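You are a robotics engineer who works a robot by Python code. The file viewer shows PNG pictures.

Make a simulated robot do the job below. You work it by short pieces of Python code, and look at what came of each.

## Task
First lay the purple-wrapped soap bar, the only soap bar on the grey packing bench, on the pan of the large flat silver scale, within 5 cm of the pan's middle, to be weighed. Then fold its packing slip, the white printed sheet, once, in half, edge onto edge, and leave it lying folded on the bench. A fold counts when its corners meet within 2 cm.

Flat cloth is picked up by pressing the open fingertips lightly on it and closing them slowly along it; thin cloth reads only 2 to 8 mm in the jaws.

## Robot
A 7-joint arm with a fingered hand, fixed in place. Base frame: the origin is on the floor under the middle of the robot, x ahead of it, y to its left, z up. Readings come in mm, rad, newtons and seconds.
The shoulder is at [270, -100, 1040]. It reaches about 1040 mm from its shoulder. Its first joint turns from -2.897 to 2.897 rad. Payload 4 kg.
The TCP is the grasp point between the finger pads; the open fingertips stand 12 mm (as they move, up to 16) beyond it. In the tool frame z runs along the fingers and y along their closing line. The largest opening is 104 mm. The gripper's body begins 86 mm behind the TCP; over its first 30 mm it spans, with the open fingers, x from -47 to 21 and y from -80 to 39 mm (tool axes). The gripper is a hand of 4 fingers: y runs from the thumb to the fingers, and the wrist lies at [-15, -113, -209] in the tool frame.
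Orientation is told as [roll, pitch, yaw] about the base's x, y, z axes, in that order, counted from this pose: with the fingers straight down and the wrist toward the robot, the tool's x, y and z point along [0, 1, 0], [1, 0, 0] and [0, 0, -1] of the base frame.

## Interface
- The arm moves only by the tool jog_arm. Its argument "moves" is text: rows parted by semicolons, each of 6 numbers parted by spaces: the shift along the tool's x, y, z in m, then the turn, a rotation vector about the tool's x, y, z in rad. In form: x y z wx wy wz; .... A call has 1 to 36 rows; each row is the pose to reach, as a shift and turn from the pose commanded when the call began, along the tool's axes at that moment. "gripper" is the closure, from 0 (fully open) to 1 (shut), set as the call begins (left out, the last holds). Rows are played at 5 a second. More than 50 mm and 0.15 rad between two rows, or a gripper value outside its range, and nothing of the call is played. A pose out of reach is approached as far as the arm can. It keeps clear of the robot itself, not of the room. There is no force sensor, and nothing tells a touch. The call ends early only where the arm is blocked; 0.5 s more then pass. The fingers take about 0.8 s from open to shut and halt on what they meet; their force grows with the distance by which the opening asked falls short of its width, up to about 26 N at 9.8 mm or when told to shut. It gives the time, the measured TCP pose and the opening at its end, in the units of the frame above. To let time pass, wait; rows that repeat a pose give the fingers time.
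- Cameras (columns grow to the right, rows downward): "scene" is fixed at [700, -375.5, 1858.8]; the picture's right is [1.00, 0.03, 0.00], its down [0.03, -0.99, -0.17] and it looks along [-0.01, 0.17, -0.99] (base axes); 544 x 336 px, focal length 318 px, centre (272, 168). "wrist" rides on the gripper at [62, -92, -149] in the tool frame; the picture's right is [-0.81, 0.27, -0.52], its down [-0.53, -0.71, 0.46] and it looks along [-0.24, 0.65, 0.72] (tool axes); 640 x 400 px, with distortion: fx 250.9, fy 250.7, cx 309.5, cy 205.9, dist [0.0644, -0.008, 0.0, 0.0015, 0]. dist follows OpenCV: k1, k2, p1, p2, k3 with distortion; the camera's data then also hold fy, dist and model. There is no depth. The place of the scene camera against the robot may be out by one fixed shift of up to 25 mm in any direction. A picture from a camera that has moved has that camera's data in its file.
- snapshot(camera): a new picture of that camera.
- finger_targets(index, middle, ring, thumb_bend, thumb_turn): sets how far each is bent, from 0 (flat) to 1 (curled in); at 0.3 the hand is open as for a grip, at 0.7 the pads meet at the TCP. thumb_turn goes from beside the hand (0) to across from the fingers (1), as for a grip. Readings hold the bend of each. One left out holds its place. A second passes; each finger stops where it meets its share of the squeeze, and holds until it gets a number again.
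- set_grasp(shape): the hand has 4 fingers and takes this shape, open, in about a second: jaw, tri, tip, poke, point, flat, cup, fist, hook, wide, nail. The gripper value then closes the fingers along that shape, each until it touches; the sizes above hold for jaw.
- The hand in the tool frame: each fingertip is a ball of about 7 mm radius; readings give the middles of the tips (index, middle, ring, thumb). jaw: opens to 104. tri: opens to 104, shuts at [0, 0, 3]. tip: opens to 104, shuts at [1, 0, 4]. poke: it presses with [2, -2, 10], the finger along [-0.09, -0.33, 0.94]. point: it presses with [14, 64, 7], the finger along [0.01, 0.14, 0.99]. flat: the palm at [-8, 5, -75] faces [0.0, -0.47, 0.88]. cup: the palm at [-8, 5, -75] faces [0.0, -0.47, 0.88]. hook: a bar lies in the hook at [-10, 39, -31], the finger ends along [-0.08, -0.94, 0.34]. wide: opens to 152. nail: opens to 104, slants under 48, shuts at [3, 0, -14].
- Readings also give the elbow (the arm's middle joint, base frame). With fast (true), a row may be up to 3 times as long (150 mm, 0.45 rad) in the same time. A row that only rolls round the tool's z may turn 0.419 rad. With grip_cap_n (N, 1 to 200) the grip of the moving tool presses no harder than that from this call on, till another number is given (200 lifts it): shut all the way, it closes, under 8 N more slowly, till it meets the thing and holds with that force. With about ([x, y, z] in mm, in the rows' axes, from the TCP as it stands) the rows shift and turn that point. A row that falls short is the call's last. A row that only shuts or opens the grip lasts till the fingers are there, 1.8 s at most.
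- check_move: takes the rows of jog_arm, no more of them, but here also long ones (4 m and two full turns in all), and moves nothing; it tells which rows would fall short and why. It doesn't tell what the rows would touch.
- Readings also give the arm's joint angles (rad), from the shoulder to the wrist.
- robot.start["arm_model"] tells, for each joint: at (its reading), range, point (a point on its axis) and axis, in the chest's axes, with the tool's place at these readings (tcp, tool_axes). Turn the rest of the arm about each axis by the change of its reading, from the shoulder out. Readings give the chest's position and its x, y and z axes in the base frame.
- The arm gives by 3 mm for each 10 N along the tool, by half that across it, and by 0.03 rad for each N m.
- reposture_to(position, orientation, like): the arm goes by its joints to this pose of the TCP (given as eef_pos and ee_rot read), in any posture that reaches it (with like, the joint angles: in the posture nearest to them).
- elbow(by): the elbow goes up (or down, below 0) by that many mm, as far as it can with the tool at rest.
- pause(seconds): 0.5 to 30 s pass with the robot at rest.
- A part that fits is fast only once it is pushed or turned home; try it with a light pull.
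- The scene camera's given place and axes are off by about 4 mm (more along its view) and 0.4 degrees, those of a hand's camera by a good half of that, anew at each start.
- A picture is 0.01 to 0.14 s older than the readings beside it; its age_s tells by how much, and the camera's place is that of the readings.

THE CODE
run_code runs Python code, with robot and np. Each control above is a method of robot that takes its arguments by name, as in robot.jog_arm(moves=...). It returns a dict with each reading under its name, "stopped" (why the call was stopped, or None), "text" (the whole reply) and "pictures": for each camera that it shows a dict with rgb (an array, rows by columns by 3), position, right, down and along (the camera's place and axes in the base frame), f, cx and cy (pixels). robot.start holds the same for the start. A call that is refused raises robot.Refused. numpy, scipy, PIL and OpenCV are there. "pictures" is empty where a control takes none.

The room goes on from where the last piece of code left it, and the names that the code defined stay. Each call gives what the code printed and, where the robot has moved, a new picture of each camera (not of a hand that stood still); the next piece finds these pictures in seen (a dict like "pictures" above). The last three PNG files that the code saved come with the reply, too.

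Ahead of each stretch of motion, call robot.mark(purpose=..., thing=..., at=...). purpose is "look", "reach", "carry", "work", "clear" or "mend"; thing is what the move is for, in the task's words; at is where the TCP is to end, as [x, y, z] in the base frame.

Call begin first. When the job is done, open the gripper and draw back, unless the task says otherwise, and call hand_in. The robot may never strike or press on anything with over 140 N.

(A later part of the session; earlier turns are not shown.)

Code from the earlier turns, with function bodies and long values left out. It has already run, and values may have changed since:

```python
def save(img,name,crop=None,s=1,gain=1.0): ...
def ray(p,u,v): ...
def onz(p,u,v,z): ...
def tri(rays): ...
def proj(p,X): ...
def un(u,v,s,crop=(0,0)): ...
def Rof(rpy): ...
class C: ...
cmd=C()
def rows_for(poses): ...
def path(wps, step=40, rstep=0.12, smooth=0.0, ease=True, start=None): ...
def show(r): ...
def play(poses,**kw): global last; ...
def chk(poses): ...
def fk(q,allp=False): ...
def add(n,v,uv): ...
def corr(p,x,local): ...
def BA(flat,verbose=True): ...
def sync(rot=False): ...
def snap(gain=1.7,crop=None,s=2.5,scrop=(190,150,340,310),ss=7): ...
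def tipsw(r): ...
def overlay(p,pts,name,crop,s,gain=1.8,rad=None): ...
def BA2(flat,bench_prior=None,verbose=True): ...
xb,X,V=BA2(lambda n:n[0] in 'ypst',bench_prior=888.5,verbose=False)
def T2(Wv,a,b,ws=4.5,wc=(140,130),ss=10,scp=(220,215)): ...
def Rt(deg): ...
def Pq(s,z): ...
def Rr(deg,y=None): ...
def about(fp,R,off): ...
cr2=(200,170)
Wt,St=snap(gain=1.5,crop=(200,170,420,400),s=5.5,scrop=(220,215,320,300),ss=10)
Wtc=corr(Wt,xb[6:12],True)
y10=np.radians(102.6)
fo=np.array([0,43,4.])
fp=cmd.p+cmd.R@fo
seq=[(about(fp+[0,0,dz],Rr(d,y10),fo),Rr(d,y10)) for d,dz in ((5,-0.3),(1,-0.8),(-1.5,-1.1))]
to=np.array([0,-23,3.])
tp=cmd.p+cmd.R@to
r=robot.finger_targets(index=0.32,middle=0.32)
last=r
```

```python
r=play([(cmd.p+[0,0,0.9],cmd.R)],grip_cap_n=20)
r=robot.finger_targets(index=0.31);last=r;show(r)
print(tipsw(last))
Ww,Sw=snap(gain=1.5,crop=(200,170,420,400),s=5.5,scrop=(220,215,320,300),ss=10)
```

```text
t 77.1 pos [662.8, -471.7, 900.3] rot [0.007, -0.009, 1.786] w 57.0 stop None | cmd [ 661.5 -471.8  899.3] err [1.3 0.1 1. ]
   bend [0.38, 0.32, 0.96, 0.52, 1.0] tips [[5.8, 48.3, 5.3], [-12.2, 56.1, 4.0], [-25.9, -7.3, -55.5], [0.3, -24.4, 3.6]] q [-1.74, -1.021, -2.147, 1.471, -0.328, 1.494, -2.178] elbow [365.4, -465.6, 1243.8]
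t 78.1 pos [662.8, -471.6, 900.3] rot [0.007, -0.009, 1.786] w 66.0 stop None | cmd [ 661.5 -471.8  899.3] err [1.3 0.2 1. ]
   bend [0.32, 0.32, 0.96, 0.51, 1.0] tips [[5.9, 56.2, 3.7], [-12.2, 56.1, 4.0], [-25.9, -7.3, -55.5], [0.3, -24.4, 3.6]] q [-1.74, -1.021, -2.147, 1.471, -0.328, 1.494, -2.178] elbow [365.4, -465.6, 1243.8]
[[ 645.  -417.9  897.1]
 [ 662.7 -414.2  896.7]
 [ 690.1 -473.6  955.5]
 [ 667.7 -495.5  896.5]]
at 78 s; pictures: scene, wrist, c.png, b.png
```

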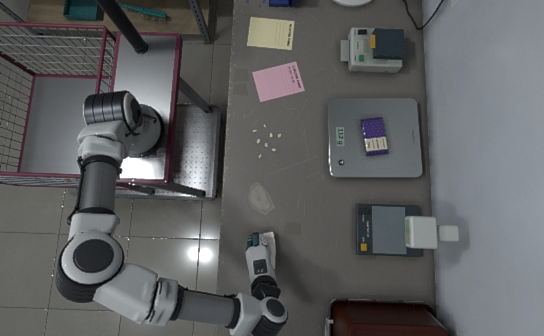

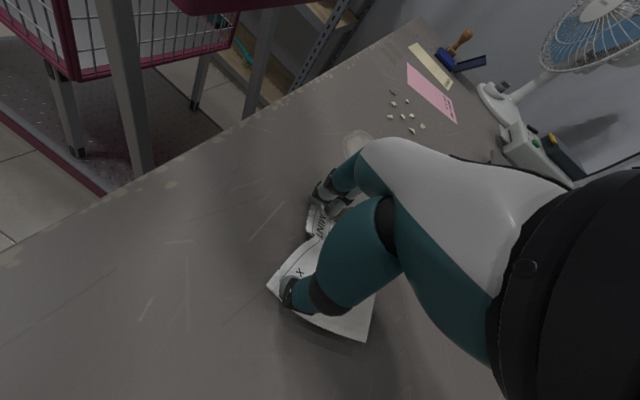

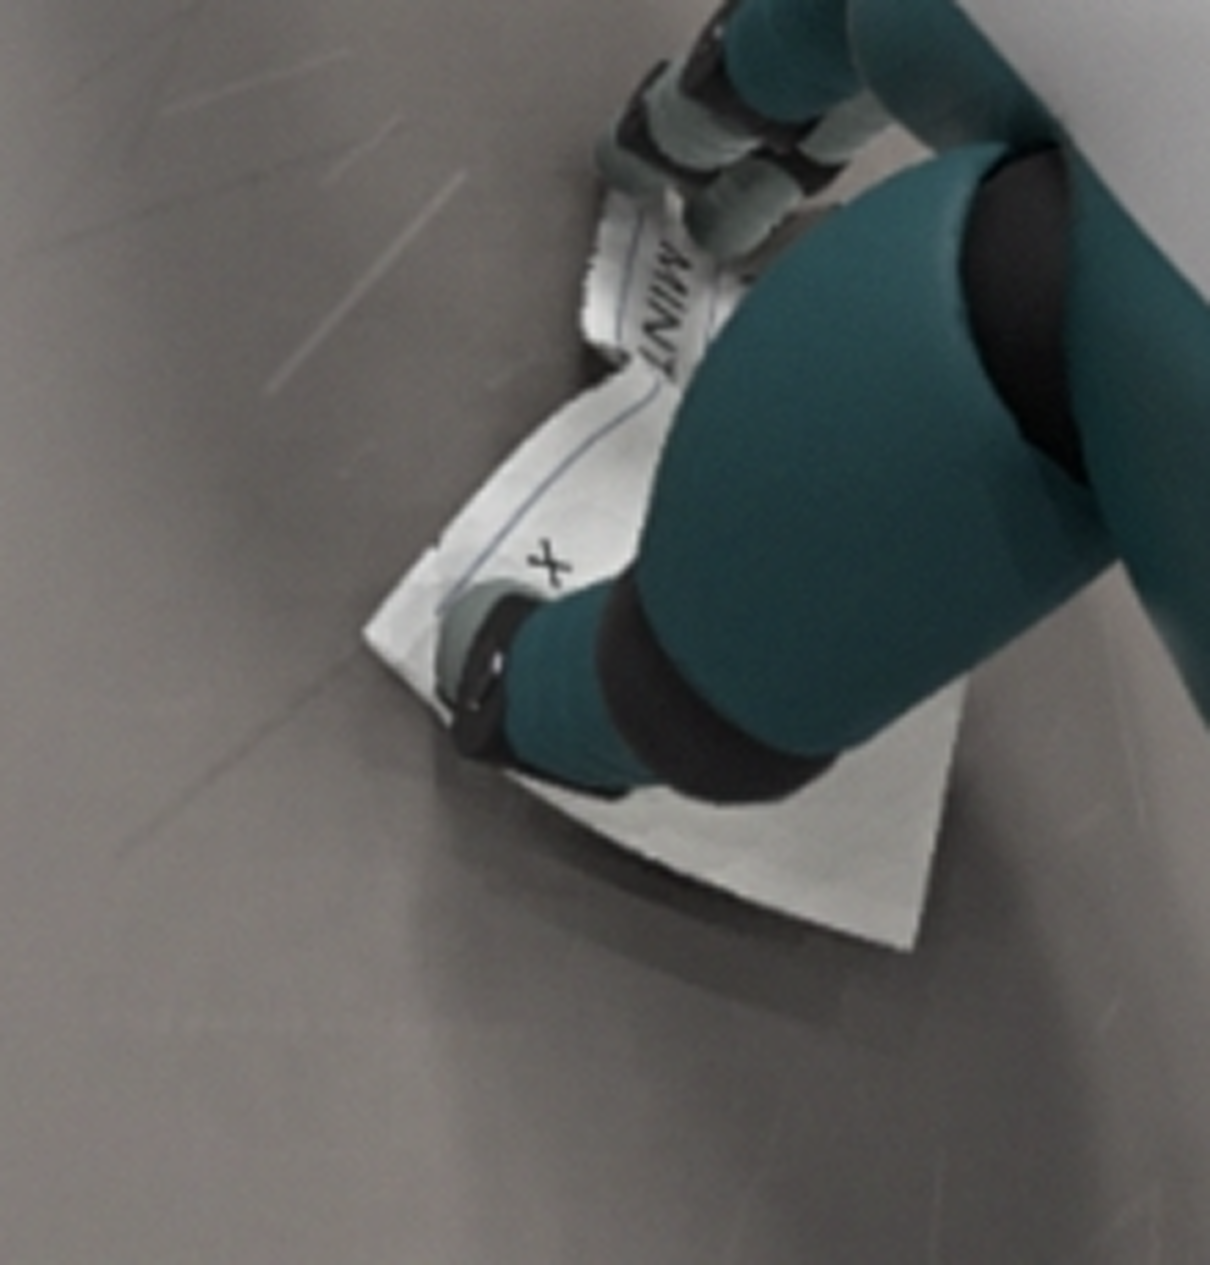

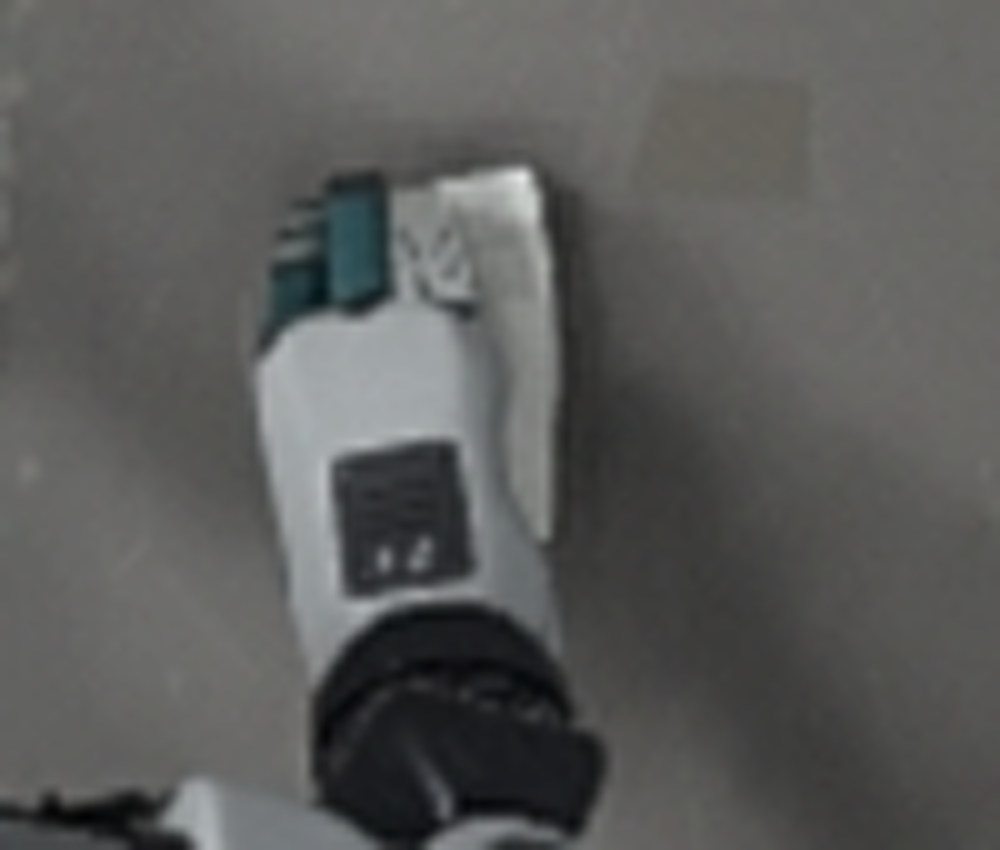

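```python
p0=cmd.p.copy()
robot.mark(purpose='mend',thing='packing slip',at=[655,-440,940])
r=play([(p0+[0,0,z],cmd.R) for z in (5,14,26,37)])
R11=Rr(4,np.radians(100))
r=play(path([(np.array([657,-446,942.]),R11)],step=12),gripper=0.96,grip_cap_n=20)
print(tipsw(last))
Wx,Sx=snap(gain=1.5,crop=(200,170,420,400),s=5.5,scrop=(220,215,320,300),ss=10)
```

```text
t 79.3 pos [661.8, -472.6, 937.9] rot [0.007, -0.009, 1.786] w 66.9 stop None | cmd [ 661.5 -471.8  936.3] err [ 0.3 -0.8  1.6]
   bend [0.32, 0.32, 0.96, 0.5, 1.0] tips [[5.9, 56.2, 3.7], [-12.2, 56.1, 4.0], [-25.9, -7.3, -55.5], [0.3, -24.4, 3.6]] q [-1.726, -0.984, -2.107, 1.449, -0.307, 1.552, -2.162] elbow [360.4, -454.0, 1259.0]
t 80.6 pos [657.2, -446.8, 941.6] rot [0.006, 0.071, 1.746] w 12.0 stop None | cmd [ 657. -446.  942.] err [ 0.2 -0.8 -0.4]
   bend [0.62, 0.63, 0.95, 0.68, 1.0] tips [[8.7, 15.6, 3.6], [-9.4, 16.0, 3.5], [-25.2, -7.4, -55.4], [-0.1, -10.6, 3.8]] q [-1.698, -0.895, -2.1, 1.592, -0.298, 1.414, -2.108] elbow [347.3, -436.9, 1287.7]
[[ 645.9 -433.2  937. ]
 [ 663.7 -429.7  936.9]
 [ 682.9 -445.8  997.2]
 [ 659.2 -457.5  938.6]]
at 81 s; pictures: scene, wrist, c.png, b.png
```

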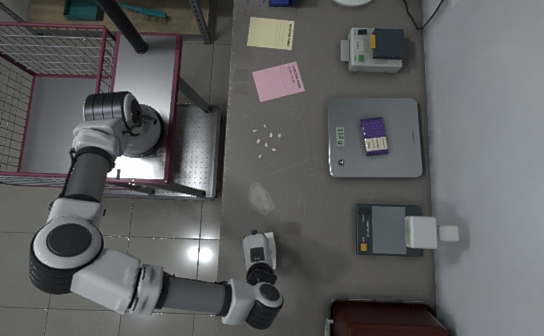

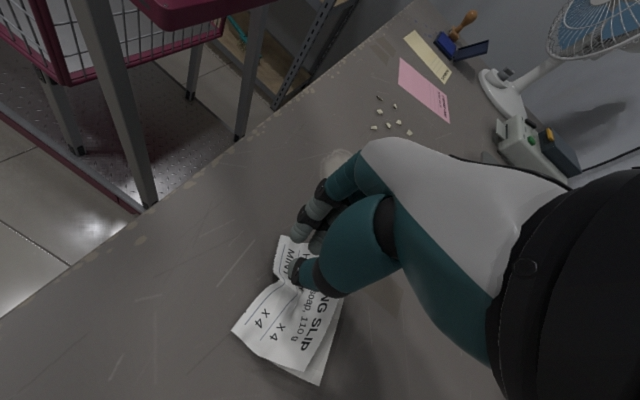

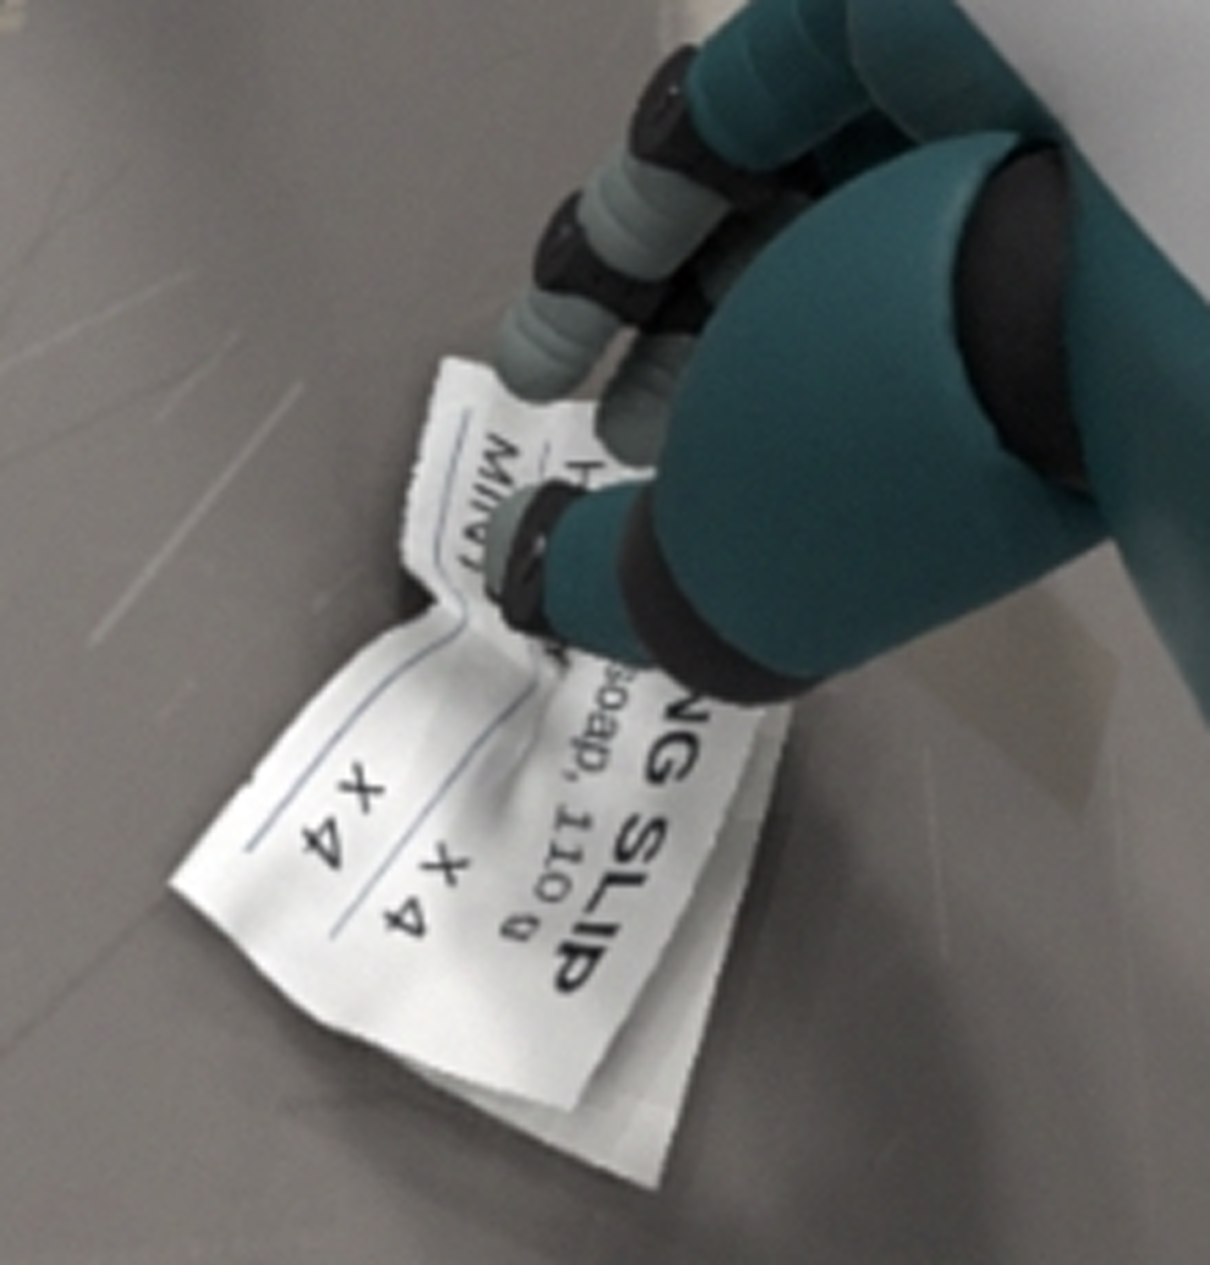

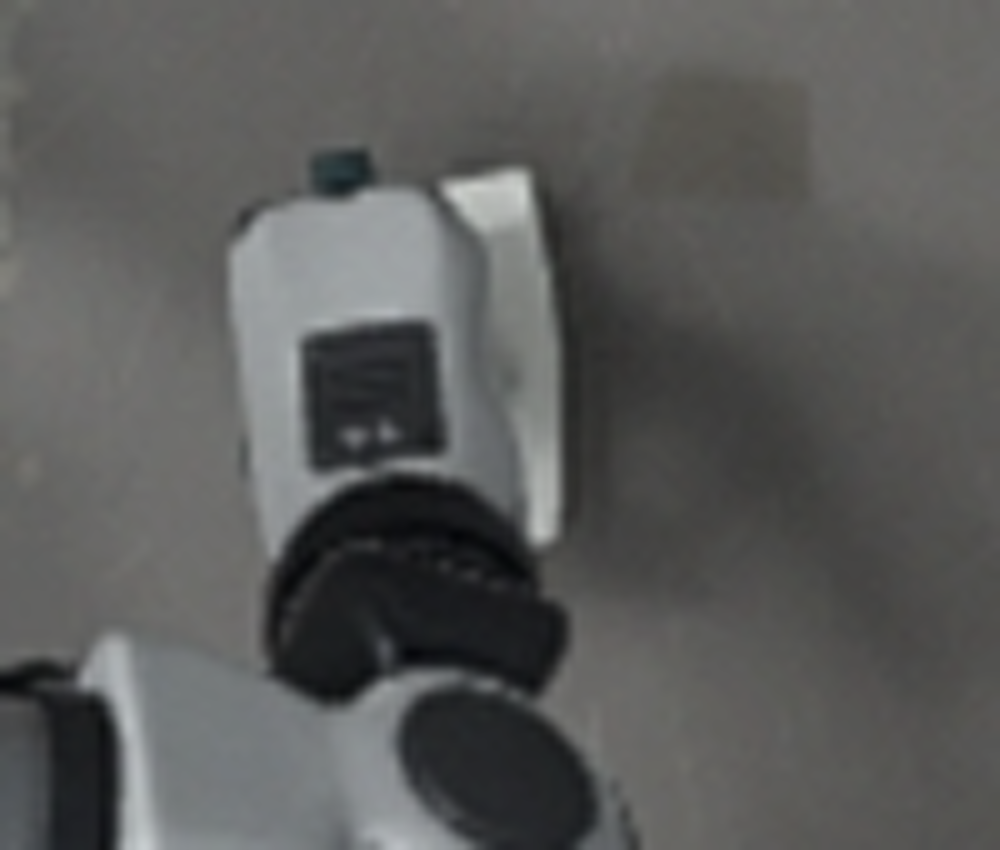

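```python
r=robot.snapshot(camera='wrist');last=r;show(r);Wx=r['pictures']['wrist']
Wxc=corr(Wx,xb[6:12],True)
for n,a in [('apexL',(443,355)),('footL',(402,558)),('crest',(438,603)),('footR',(340,670)),('apexR',(167,884)),('Ledge',(560,402)),('M',(498,447))]: print(n,[onz(Wxc,*un(*a,5.5,cr2),z) for z in (890,895,900,905)])
print('D',T2(Wx,(656,1191),(553,543),5.5,cr2))
print(tipsw(last))
overlay(Wxc,list(tipsw(last)),'c.png',(220,200,360,390),7,gain=1.5,rad=7)
```

```text
Traceback (most recent call last):
  File "code51", line 2, in <module>
    r=robot.snapshot(camera='wrist');last=r;show(r);Wx=r['pictures']['wrist']
                                            ~~~~^^^
  File "code4", line 33, in show
    print('t',r['t'],'pos',r['eef_pos'],'rot',r['ee_rot'],'w',r['width'],'stop',r['stopped'],'| cmd',cmd.p,'err',np.array(r['eef_pos'])-cmd.p)
              ~^^^^^
KeyError: 't'
at 81 s; pictures: none, as the robot has not moved
```

```python
print(r.keys(),r['text'])
Wx=r['pictures']['wrist']
last={'eef_pos':[657.2,-446.8,941.6],'ee_rot':[0.006,0.071,1.746],'fingertips':[[8.7,15.6,3.6],[-9.4,16.0,3.5],[-25.2,-7.4,-55.4],[-0.1,-10.6,3.8]]}
Wxc=corr(Wx,xb[6:12],True)
for n,a in [('apexL',(443,355)),('footL',(402,558)),('crest',(438,603)),('footR',(340,670)),('apexR',(167,884)),('Ledge',(560,402)),('M',(498,447))]: print(n,[onz(Wxc,*un(*a,5.5,cr2),z) for z in (890,895,900,905)])
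print('D',T2(Wx,(656,1191),(553,543),5.5,cr2))
print(tipsw(last))
overlay(Wxc,list(tipsw(last)),'c.png',(220,200,360,390),7,gain=1.5,rad=7)
```

```text
dict_keys(['stopped', 'text', 'taken', 'pictures']) taken
apexL [array([ 641.7, -417.9,  890. ]), array([ 641. , -420.7,  895. ]), array([ 640.3, -423.6,  900. ]), array([ 639.7, -426.4,  905. ])]
footL [array([ 655.5, -450.1,  890. ]), array([ 654.4, -452.2,  895. ]), array([ 653.4, -454.2,  900. ]), array([ 652.4, -456.3,  905. ])]
crest [array([ 664.2, -452.1,  890. ]), array([ 663. , -454.1,  895. ]), array([ 661.7, -456.1,  900. ]), array([ 660.5, -458.1,  905. ])]
footR [array([ 657.1, -469.2,  890. ]), array([ 656. , -470.8,  895. ]), array([ 654.9, -472.4,  900. ]), array([ 653.9, -474. ,  905. ])]
apexR [array([ 653.5, -503.7,  890. ]), array([ 652.6, -504.5,  895. ]), array([ 651.6, -505.2,  900. ]), array([ 650.6, -506. ,  905. ])]
Ledge [array([ 663.4, -410.1,  890. ]), array([ 662.2, -413.2,  895. ]), array([ 661. , -416.2,  900. ]), array([ 659.8, -419.2,  905. ])]
M [array([ 658.6, -424.7,  890. ]), array([ 657.5, -427.3,  895. ]), array([ 656.4, -430. ,  900. ]), array([ 655.2, -432.6,  905. ])]
D (array([ 717.7, -503.1,  920.7]), np.float64(0.3), array([-49.9, -64.3,  25.3]))
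[[ 645.9 -433.2  937. ]
 [ 663.7 -429.7  936.9]
 [ 682.9 -445.8  997.2]
 [ 659.2 -457.5  938.6]]
at 81 s; pictures: c.png
```

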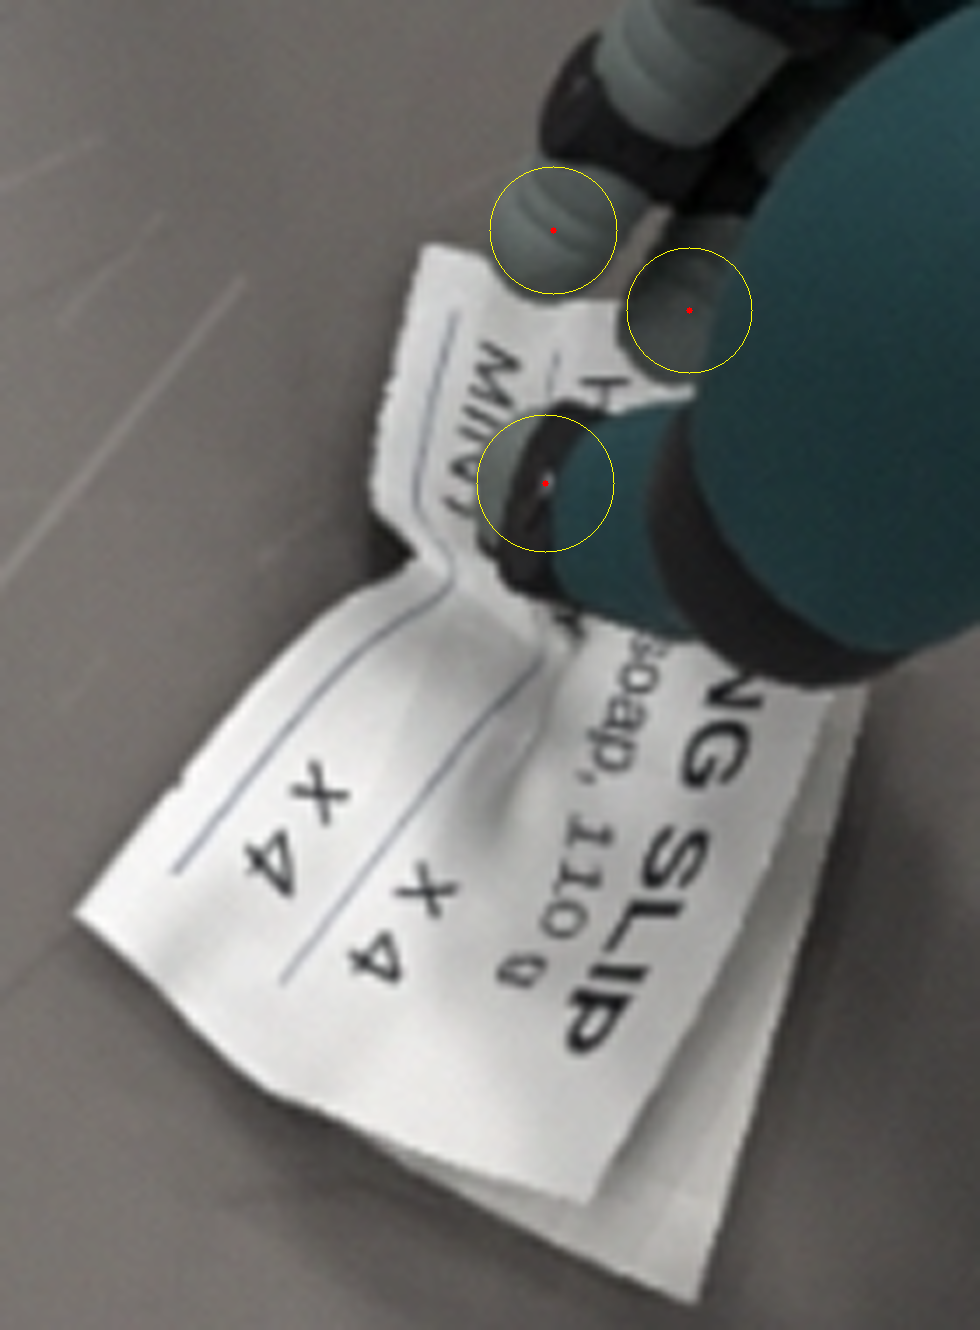

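```python
r=robot.finger_targets(index=0.675,middle=0.675,thumb_bend=0.69);last=r;show(r)
ft=np.array(last['fingertips']);fo=(ft[0]+ft[1])/2
y12=np.radians(110);R12=Rr(4,y12)
pin=np.array([658.3,-421.0,893.8])
seq=[(about(pin+[-2,-3,40],Rr(4,np.radians(104)),fo),Rr(4,np.radians(104))),(about(pin+[-1,0,32],Rr(4,np.radians(108)),fo),Rr(4,np.radians(108)))]+[(about(pin+[0,0,z],R12,fo),R12) for z in (22,13,7,3,0)]
robot.mark(purpose='mend',thing='packing slip',at=list(seq[-1][0]))
r=play(seq)
print(tipsw(last))
Wy,Sy=snap(gain=1.5,crop=(200,170,420,400),s=5.5,scrop=(220,215,320,300),ss=10)
```

```text
t 81.6 pos [657.3, -446.7, 941.7] rot [0.005, 0.071, 1.75] w 6.0 stop None | cmd [ 657. -446.  942.] err [ 0.3 -0.7 -0.3]
   bend [0.67, 0.67, 0.96, 0.69, 1.0] tips [[5.7, 11.4, 4.2], [-11.1, 10.6, 3.4], [-24.6, -6.5, -56.6], [-0.3, -8.5, 2.9]] q [-1.698, -0.895, -2.1, 1.592, -0.298, 1.415, -2.108] elbow [347.3, -436.9, 1287.7]
t 83.5 pos [659.8, -430.8, 901.0] rot [0.008, 0.067, 1.916] w 5.1 stop None | cmd [ 659.4 -432.   898.4] err [0.4 1.2 2.6]
   bend [0.68, 0.67, 0.96, 0.69, 1.0] tips [[6.6, 10.1, 3.6], [-11.1, 10.6, 3.4], [-24.6, -6.5, -56.6], [-0.3, -8.5, 2.9]] q [-1.747, -0.955, -2.115, 1.623, -0.384, 1.408, -2.194] elbow [365.7, -445.0, 1267.1]
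[[ 650.2 -423.8  896.8]
 [ 666.7 -417.3  896.8]
 [ 684.3 -424.9  957.7]
 [ 663.  -438.9  898.7]]
at 83 s; pictures: scene, wrist, c.png, b.png
```

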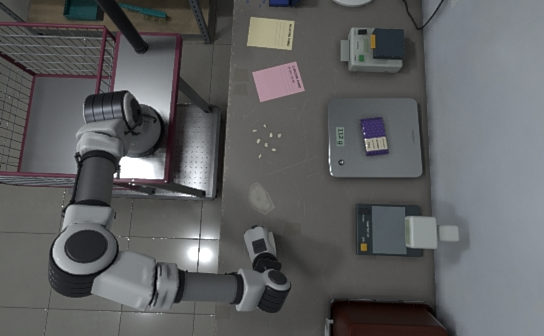

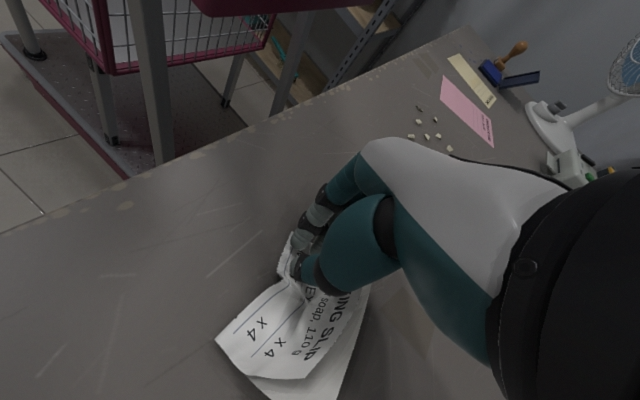

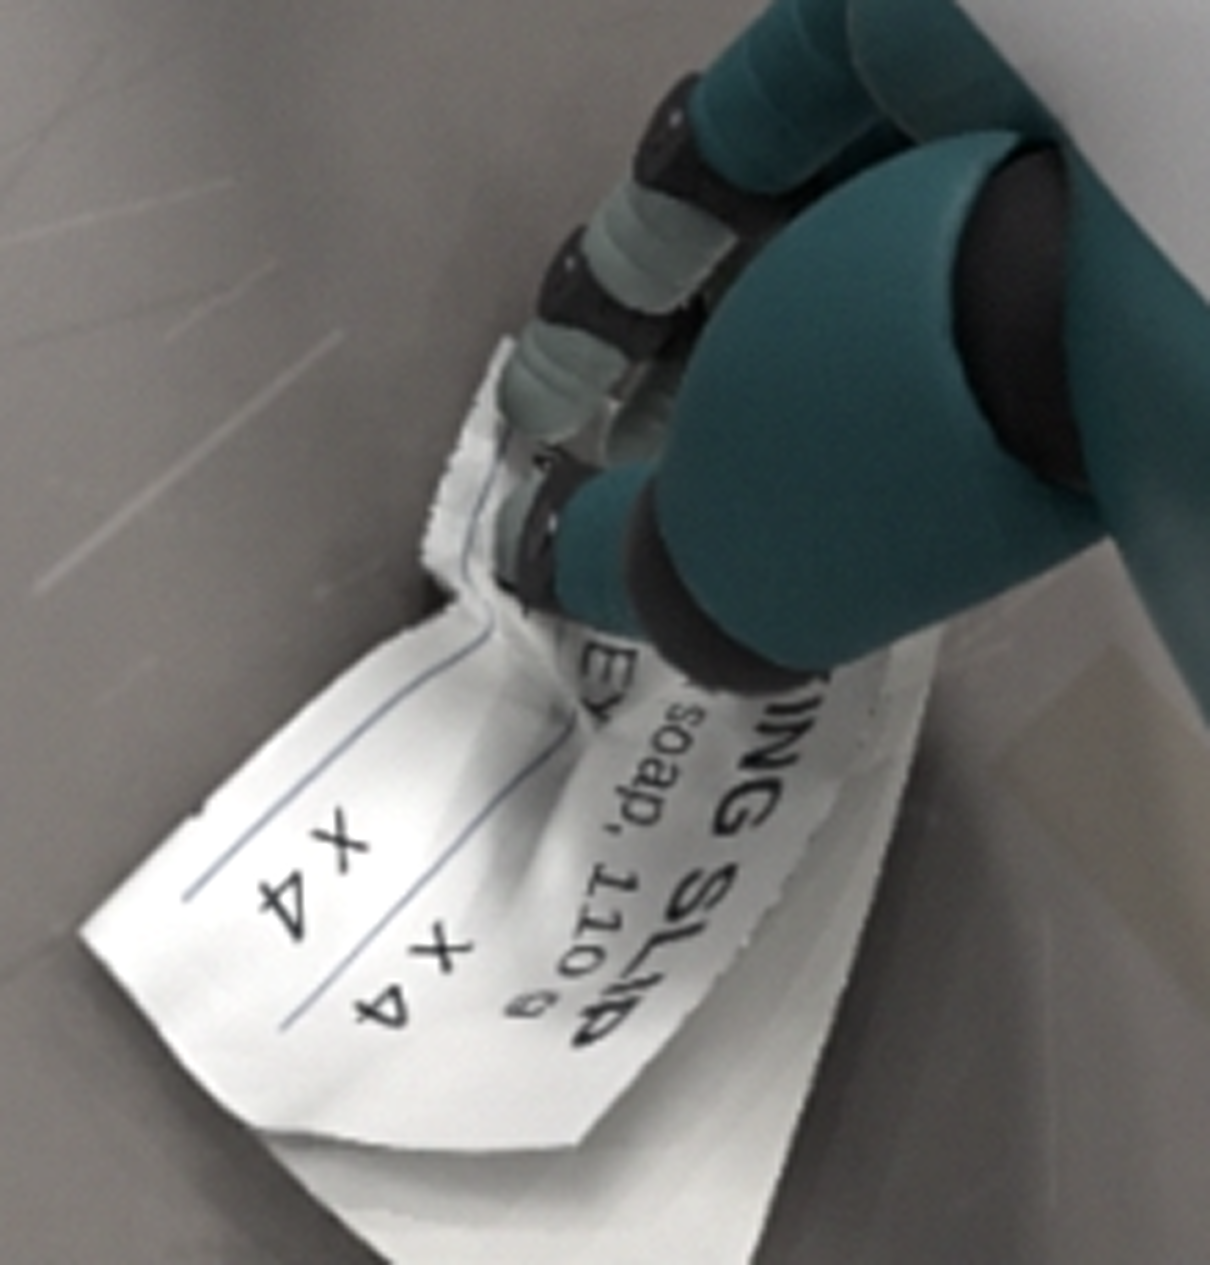

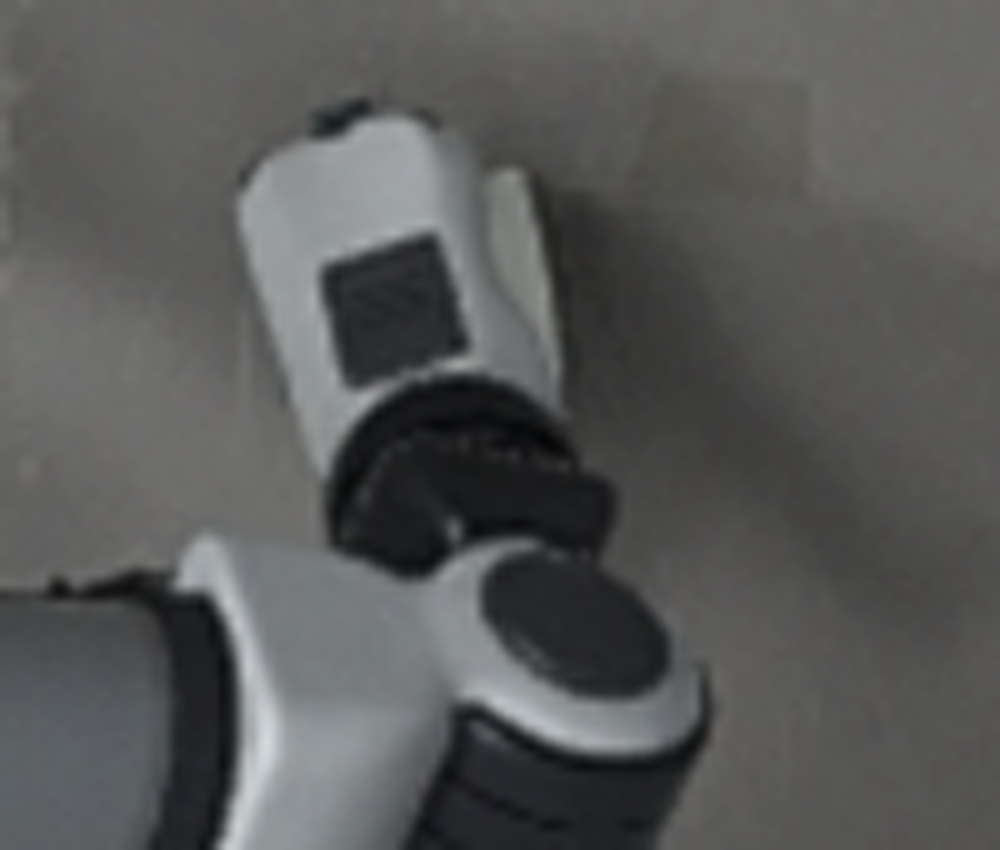

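```python
r=robot.finger_targets(thumb_bend=0.48);last=r;show(r)
print(tipsw(last))
Wz,Sz=snap(gain=1.5,crop=(200,170,420,400),s=5.5,scrop=(220,215,320,300),ss=10)
```

```text
t 84.8 pos [660.2, -431.0, 900.9] rot [0.005, 0.068, 1.917] w 31.6 stop None | cmd [ 659.4 -432.   898.4] err [0.8 1.  2.5]
   bend [0.68, 0.67, 0.96, 0.57, 1.0] tips [[6.6, 10.1, 3.6], [-11.1, 10.6, 3.4], [-24.6, -6.5, -56.6], [-3.9, -36.5, 2.8]] q [-1.749, -0.955, -2.115, 1.623, -0.386, 1.408, -2.194] elbow [365.8, -448.2, 1267.5]
[[ 650.6 -424.   896.7]
 [ 667.1 -417.5  896.7]
 [ 684.5 -425.   957.7]
 [ 676.3 -464.1  900.6]]
at 85 s; pictures: scene, wrist, c.png, b.png
```

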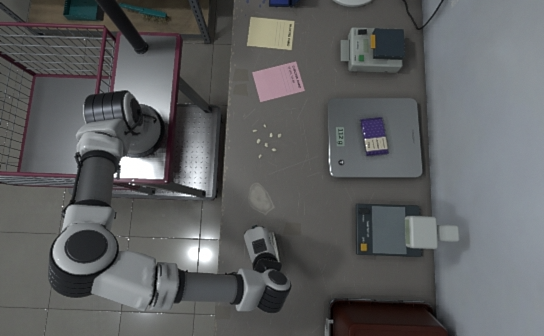

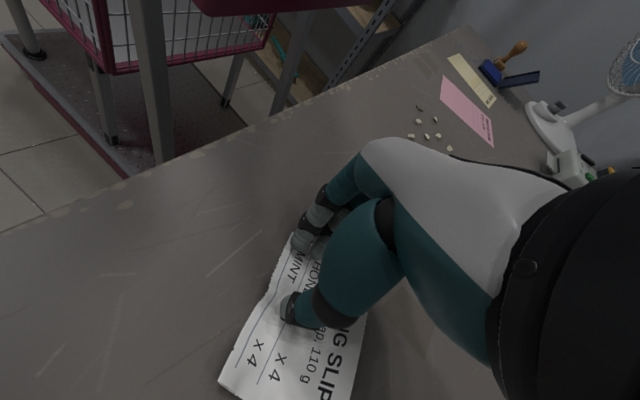

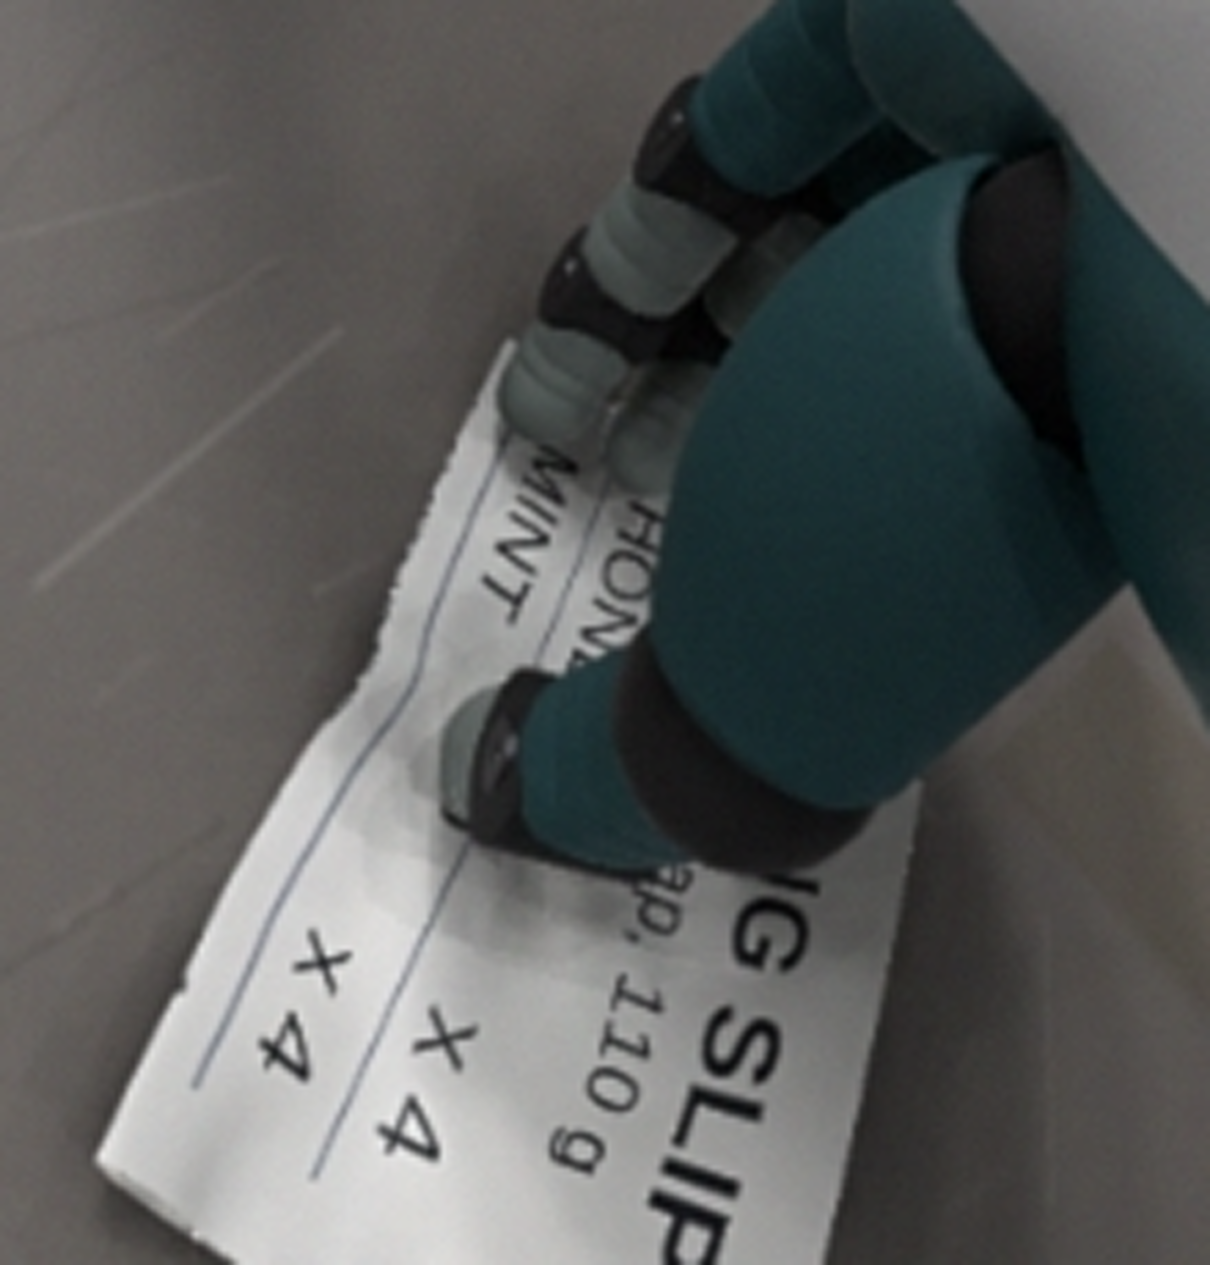

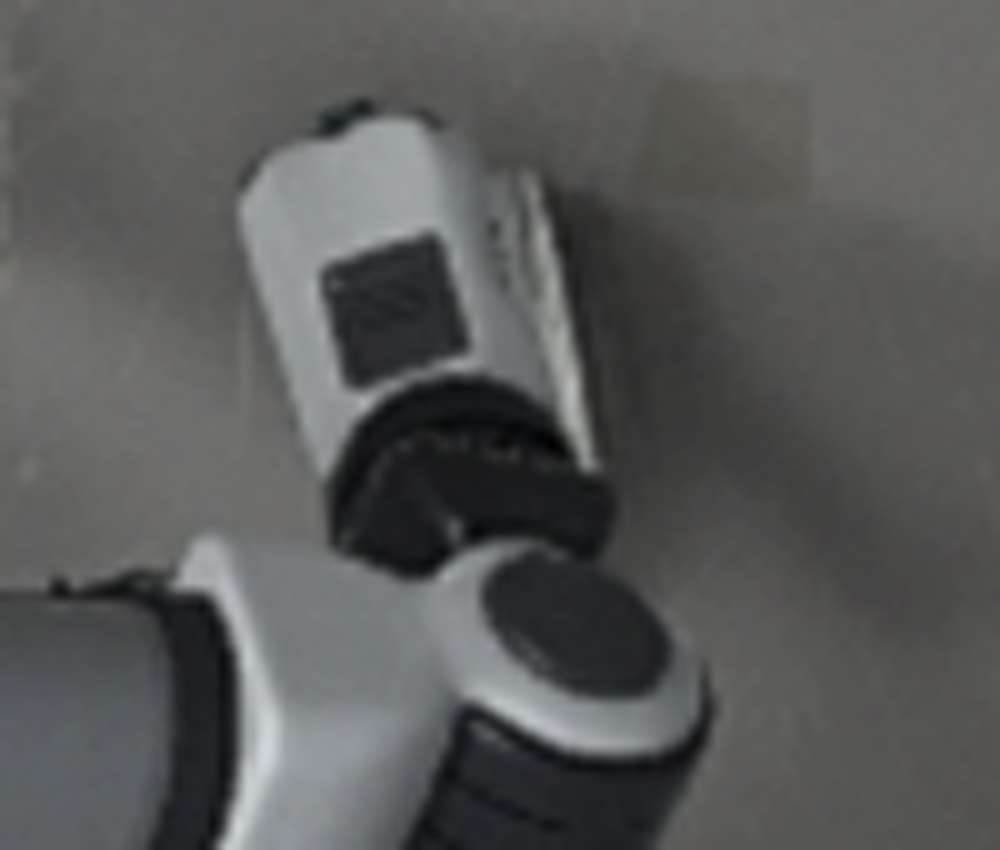

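```python
fo=np.array([-2.3,10.3,3.5]);fp=cmd.p+cmd.R@fo
r=play([(about(fp,Rr(d,y12),fo),Rr(d,y12)) for d in (1,-2,-3)])
print(tipsw(last))
Wa2,Sa2=snap(gain=1.5,crop=(200,170,420,400),s=5.5,scrop=(220,215,320,300),ss=10)
```

```text
t 85.9 pos [659.9, -433.1, 901.3] rot [0.003, -0.036, 1.917] w 33.1 stop None | cmd [ 659.6 -432.4  897.1] err [ 0.3 -0.7  4.2]
   bend [0.67, 0.67, 0.96, 0.54, 1.0] tips [[5.7, 11.1, 4.4], [-11.1, 10.6, 3.4], [-24.6, -6.5, -56.6], [-3.9, -36.5, 2.8]] q [-1.758, -1.014, -2.114, 1.546, -0.344, 1.51, -2.213] elbow [372.7, -456.8, 1244.9]
[[ 650.7 -424.5  897.3]
 [ 666.7 -419.3  898.3]
 [ 686.1 -432.7  957.6]
 [ 675.9 -466.   897.2]]
at 86 s; pictures: scene, wrist, c.png, b.png
```

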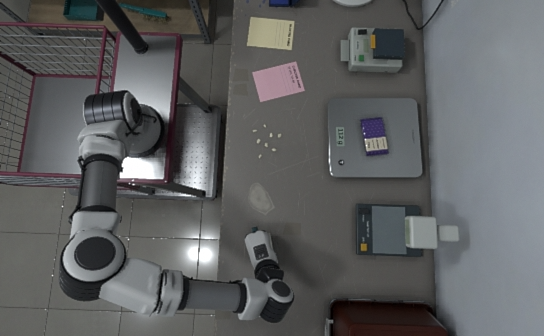

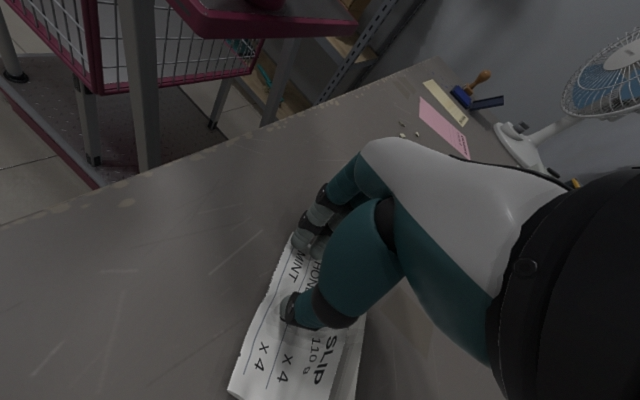

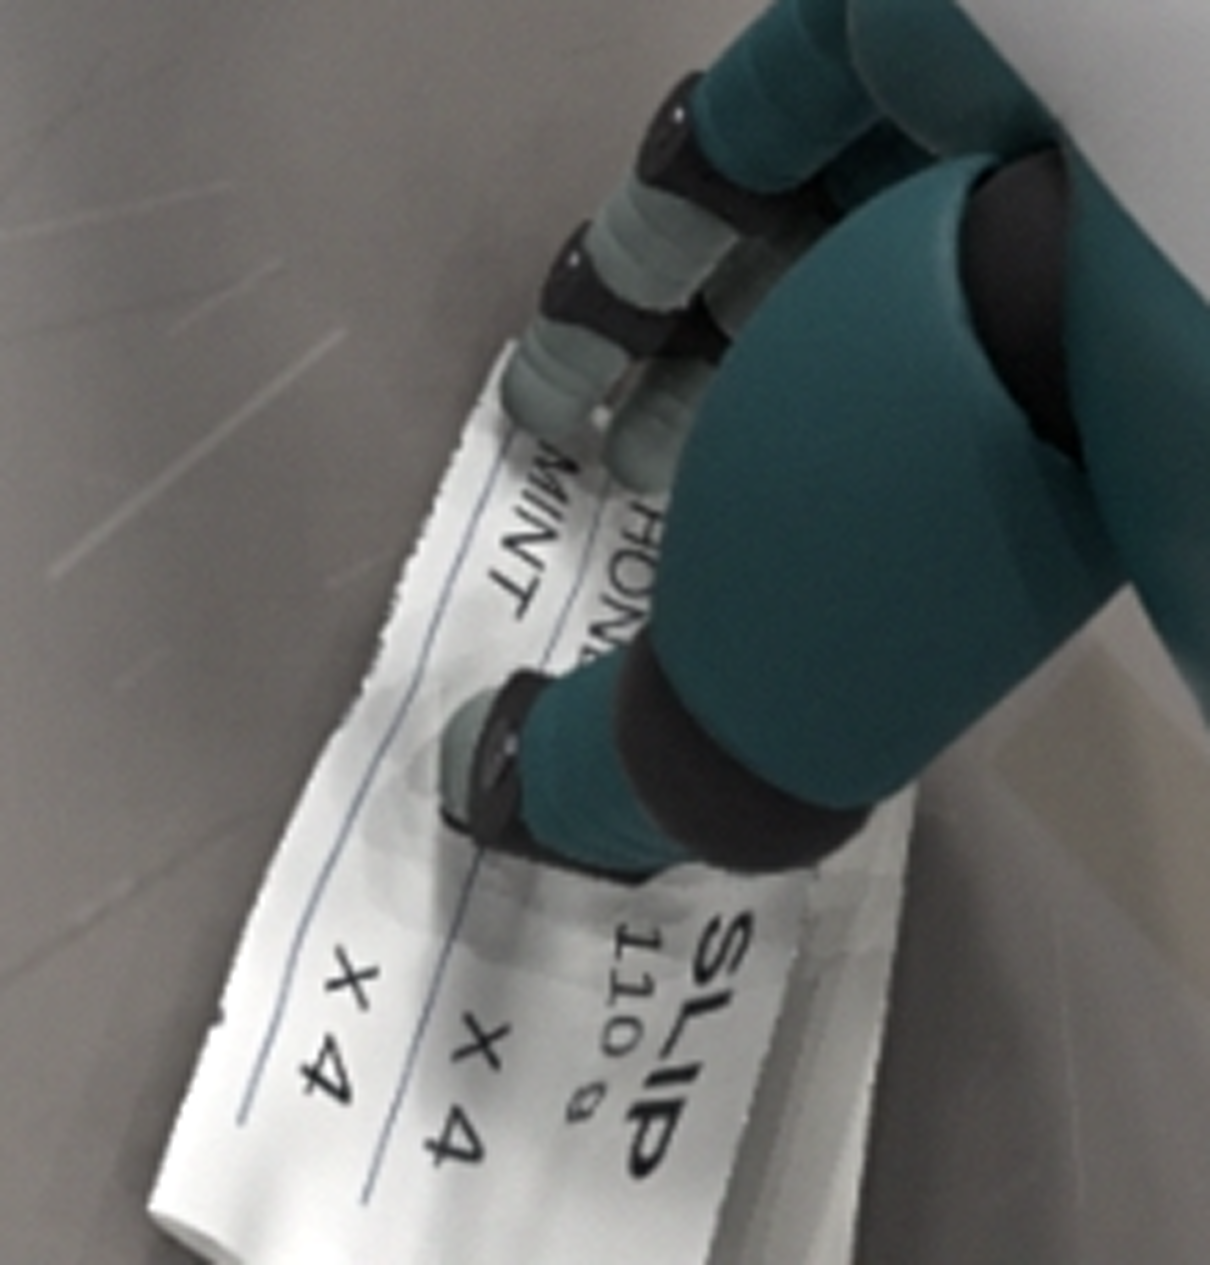

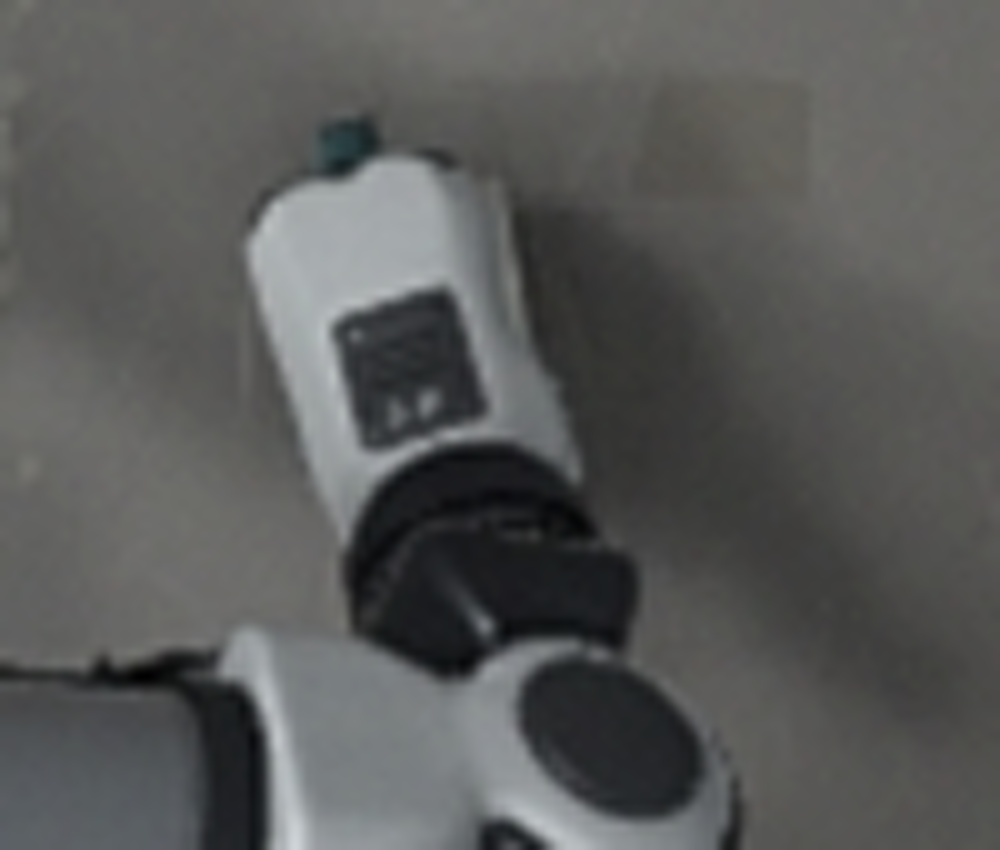

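```python
Wac=corr(Wa2,xb[6:12],True)
aL=onz(Wac,*un(510,340,5.5,cr2),890);aR=onz(Wac,*un(148,1208,5.5,cr2),895);print(aL,aR,np.linalg.norm(aL-aR),np.degrees(np.arctan2(*(aL-aR)[1::-1]))-90)
p0=cmd.p.copy()
r=play([(p0+[0,0,5],cmd.R),(p0+[-1,0,15],cmd.R),(p0+[-3,-1,30],cmd.R),(p0+[-6,-3,46],cmd.R)])
y13=np.radians(20);R13=Rr(-4,y13)
mid=(aL+aR)/2
hv=np.array([mid[0]+6,mid[1]+2,952.])
pp=path([(hv,R13)],step=25,rstep=0.14)
chk(pp)
robot.mark(purpose='mend',thing='packing slip',at=list(hv))
r=play(pp,gripper=0.96)
print(tipsw(last))
Wb2,Sb2=snap(gain=1.4,crop=(140,130,400,400),s=4.5,scrop=(220,215,320,300),ss=10)
```

```text
[ 643.1 -419.4  890. ] [ 674.7 -517.2  895. ] 102.9104853645213 17.95175187380336
t 87.3 pos [654.8, -435.7, 942.5] rot [0.005, -0.049, 1.918] w 33.1 stop None | cmd [ 653.6 -435.4  943.1] err [ 1.2 -0.3 -0.6]
   bend [0.67, 0.67, 0.96, 0.51, 1.0] tips [[5.7, 11.1, 4.4], [-11.1, 10.6, 3.4], [-24.6, -6.5, -56.6], [-3.9, -36.5, 2.8]] q [-1.735, -0.962, -2.082, 1.527, -0.3, 1.583, -2.213] elbow [362.1, -447.9, 1266.9]
every row is in reach
fingertips at the last pose, as now bent (base frame): [[674.0, -457.0, 948.0], [680.0, -473.0, 948.0], [664.0, -494.0, 1008.0], [633.0, -483.0, 946.0]]
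t 90.3 pos [666.0, -467.2, 951.7] rot [0.0, -0.067, 0.345] w 5.1 stop None | cmd [ 664.9 -466.3  952. ] err [ 1.1 -0.9 -0.3]
   bend [0.68, 0.68, 0.95, 0.68, 1.0] tips [[9.5, 8.4, 4.9], [-9.3, 8.0, 4.4], [-25.6, -7.1, -54.9], [-0.4, -10.1, 2.6]] q [-1.424, -0.672, -2.155, 1.944, 0.243, 0.552, -1.457] elbow [264.4, -384.0, 1358.2]
[[ 671.  -455.3  947.4]
 [ 676.9 -473.2  947.8]
 [ 664.5 -494.9 1006. ]
 [ 656.8 -470.9  948.4]]
at 90 s; pictures: scene, wrist, c.png, b.png
```

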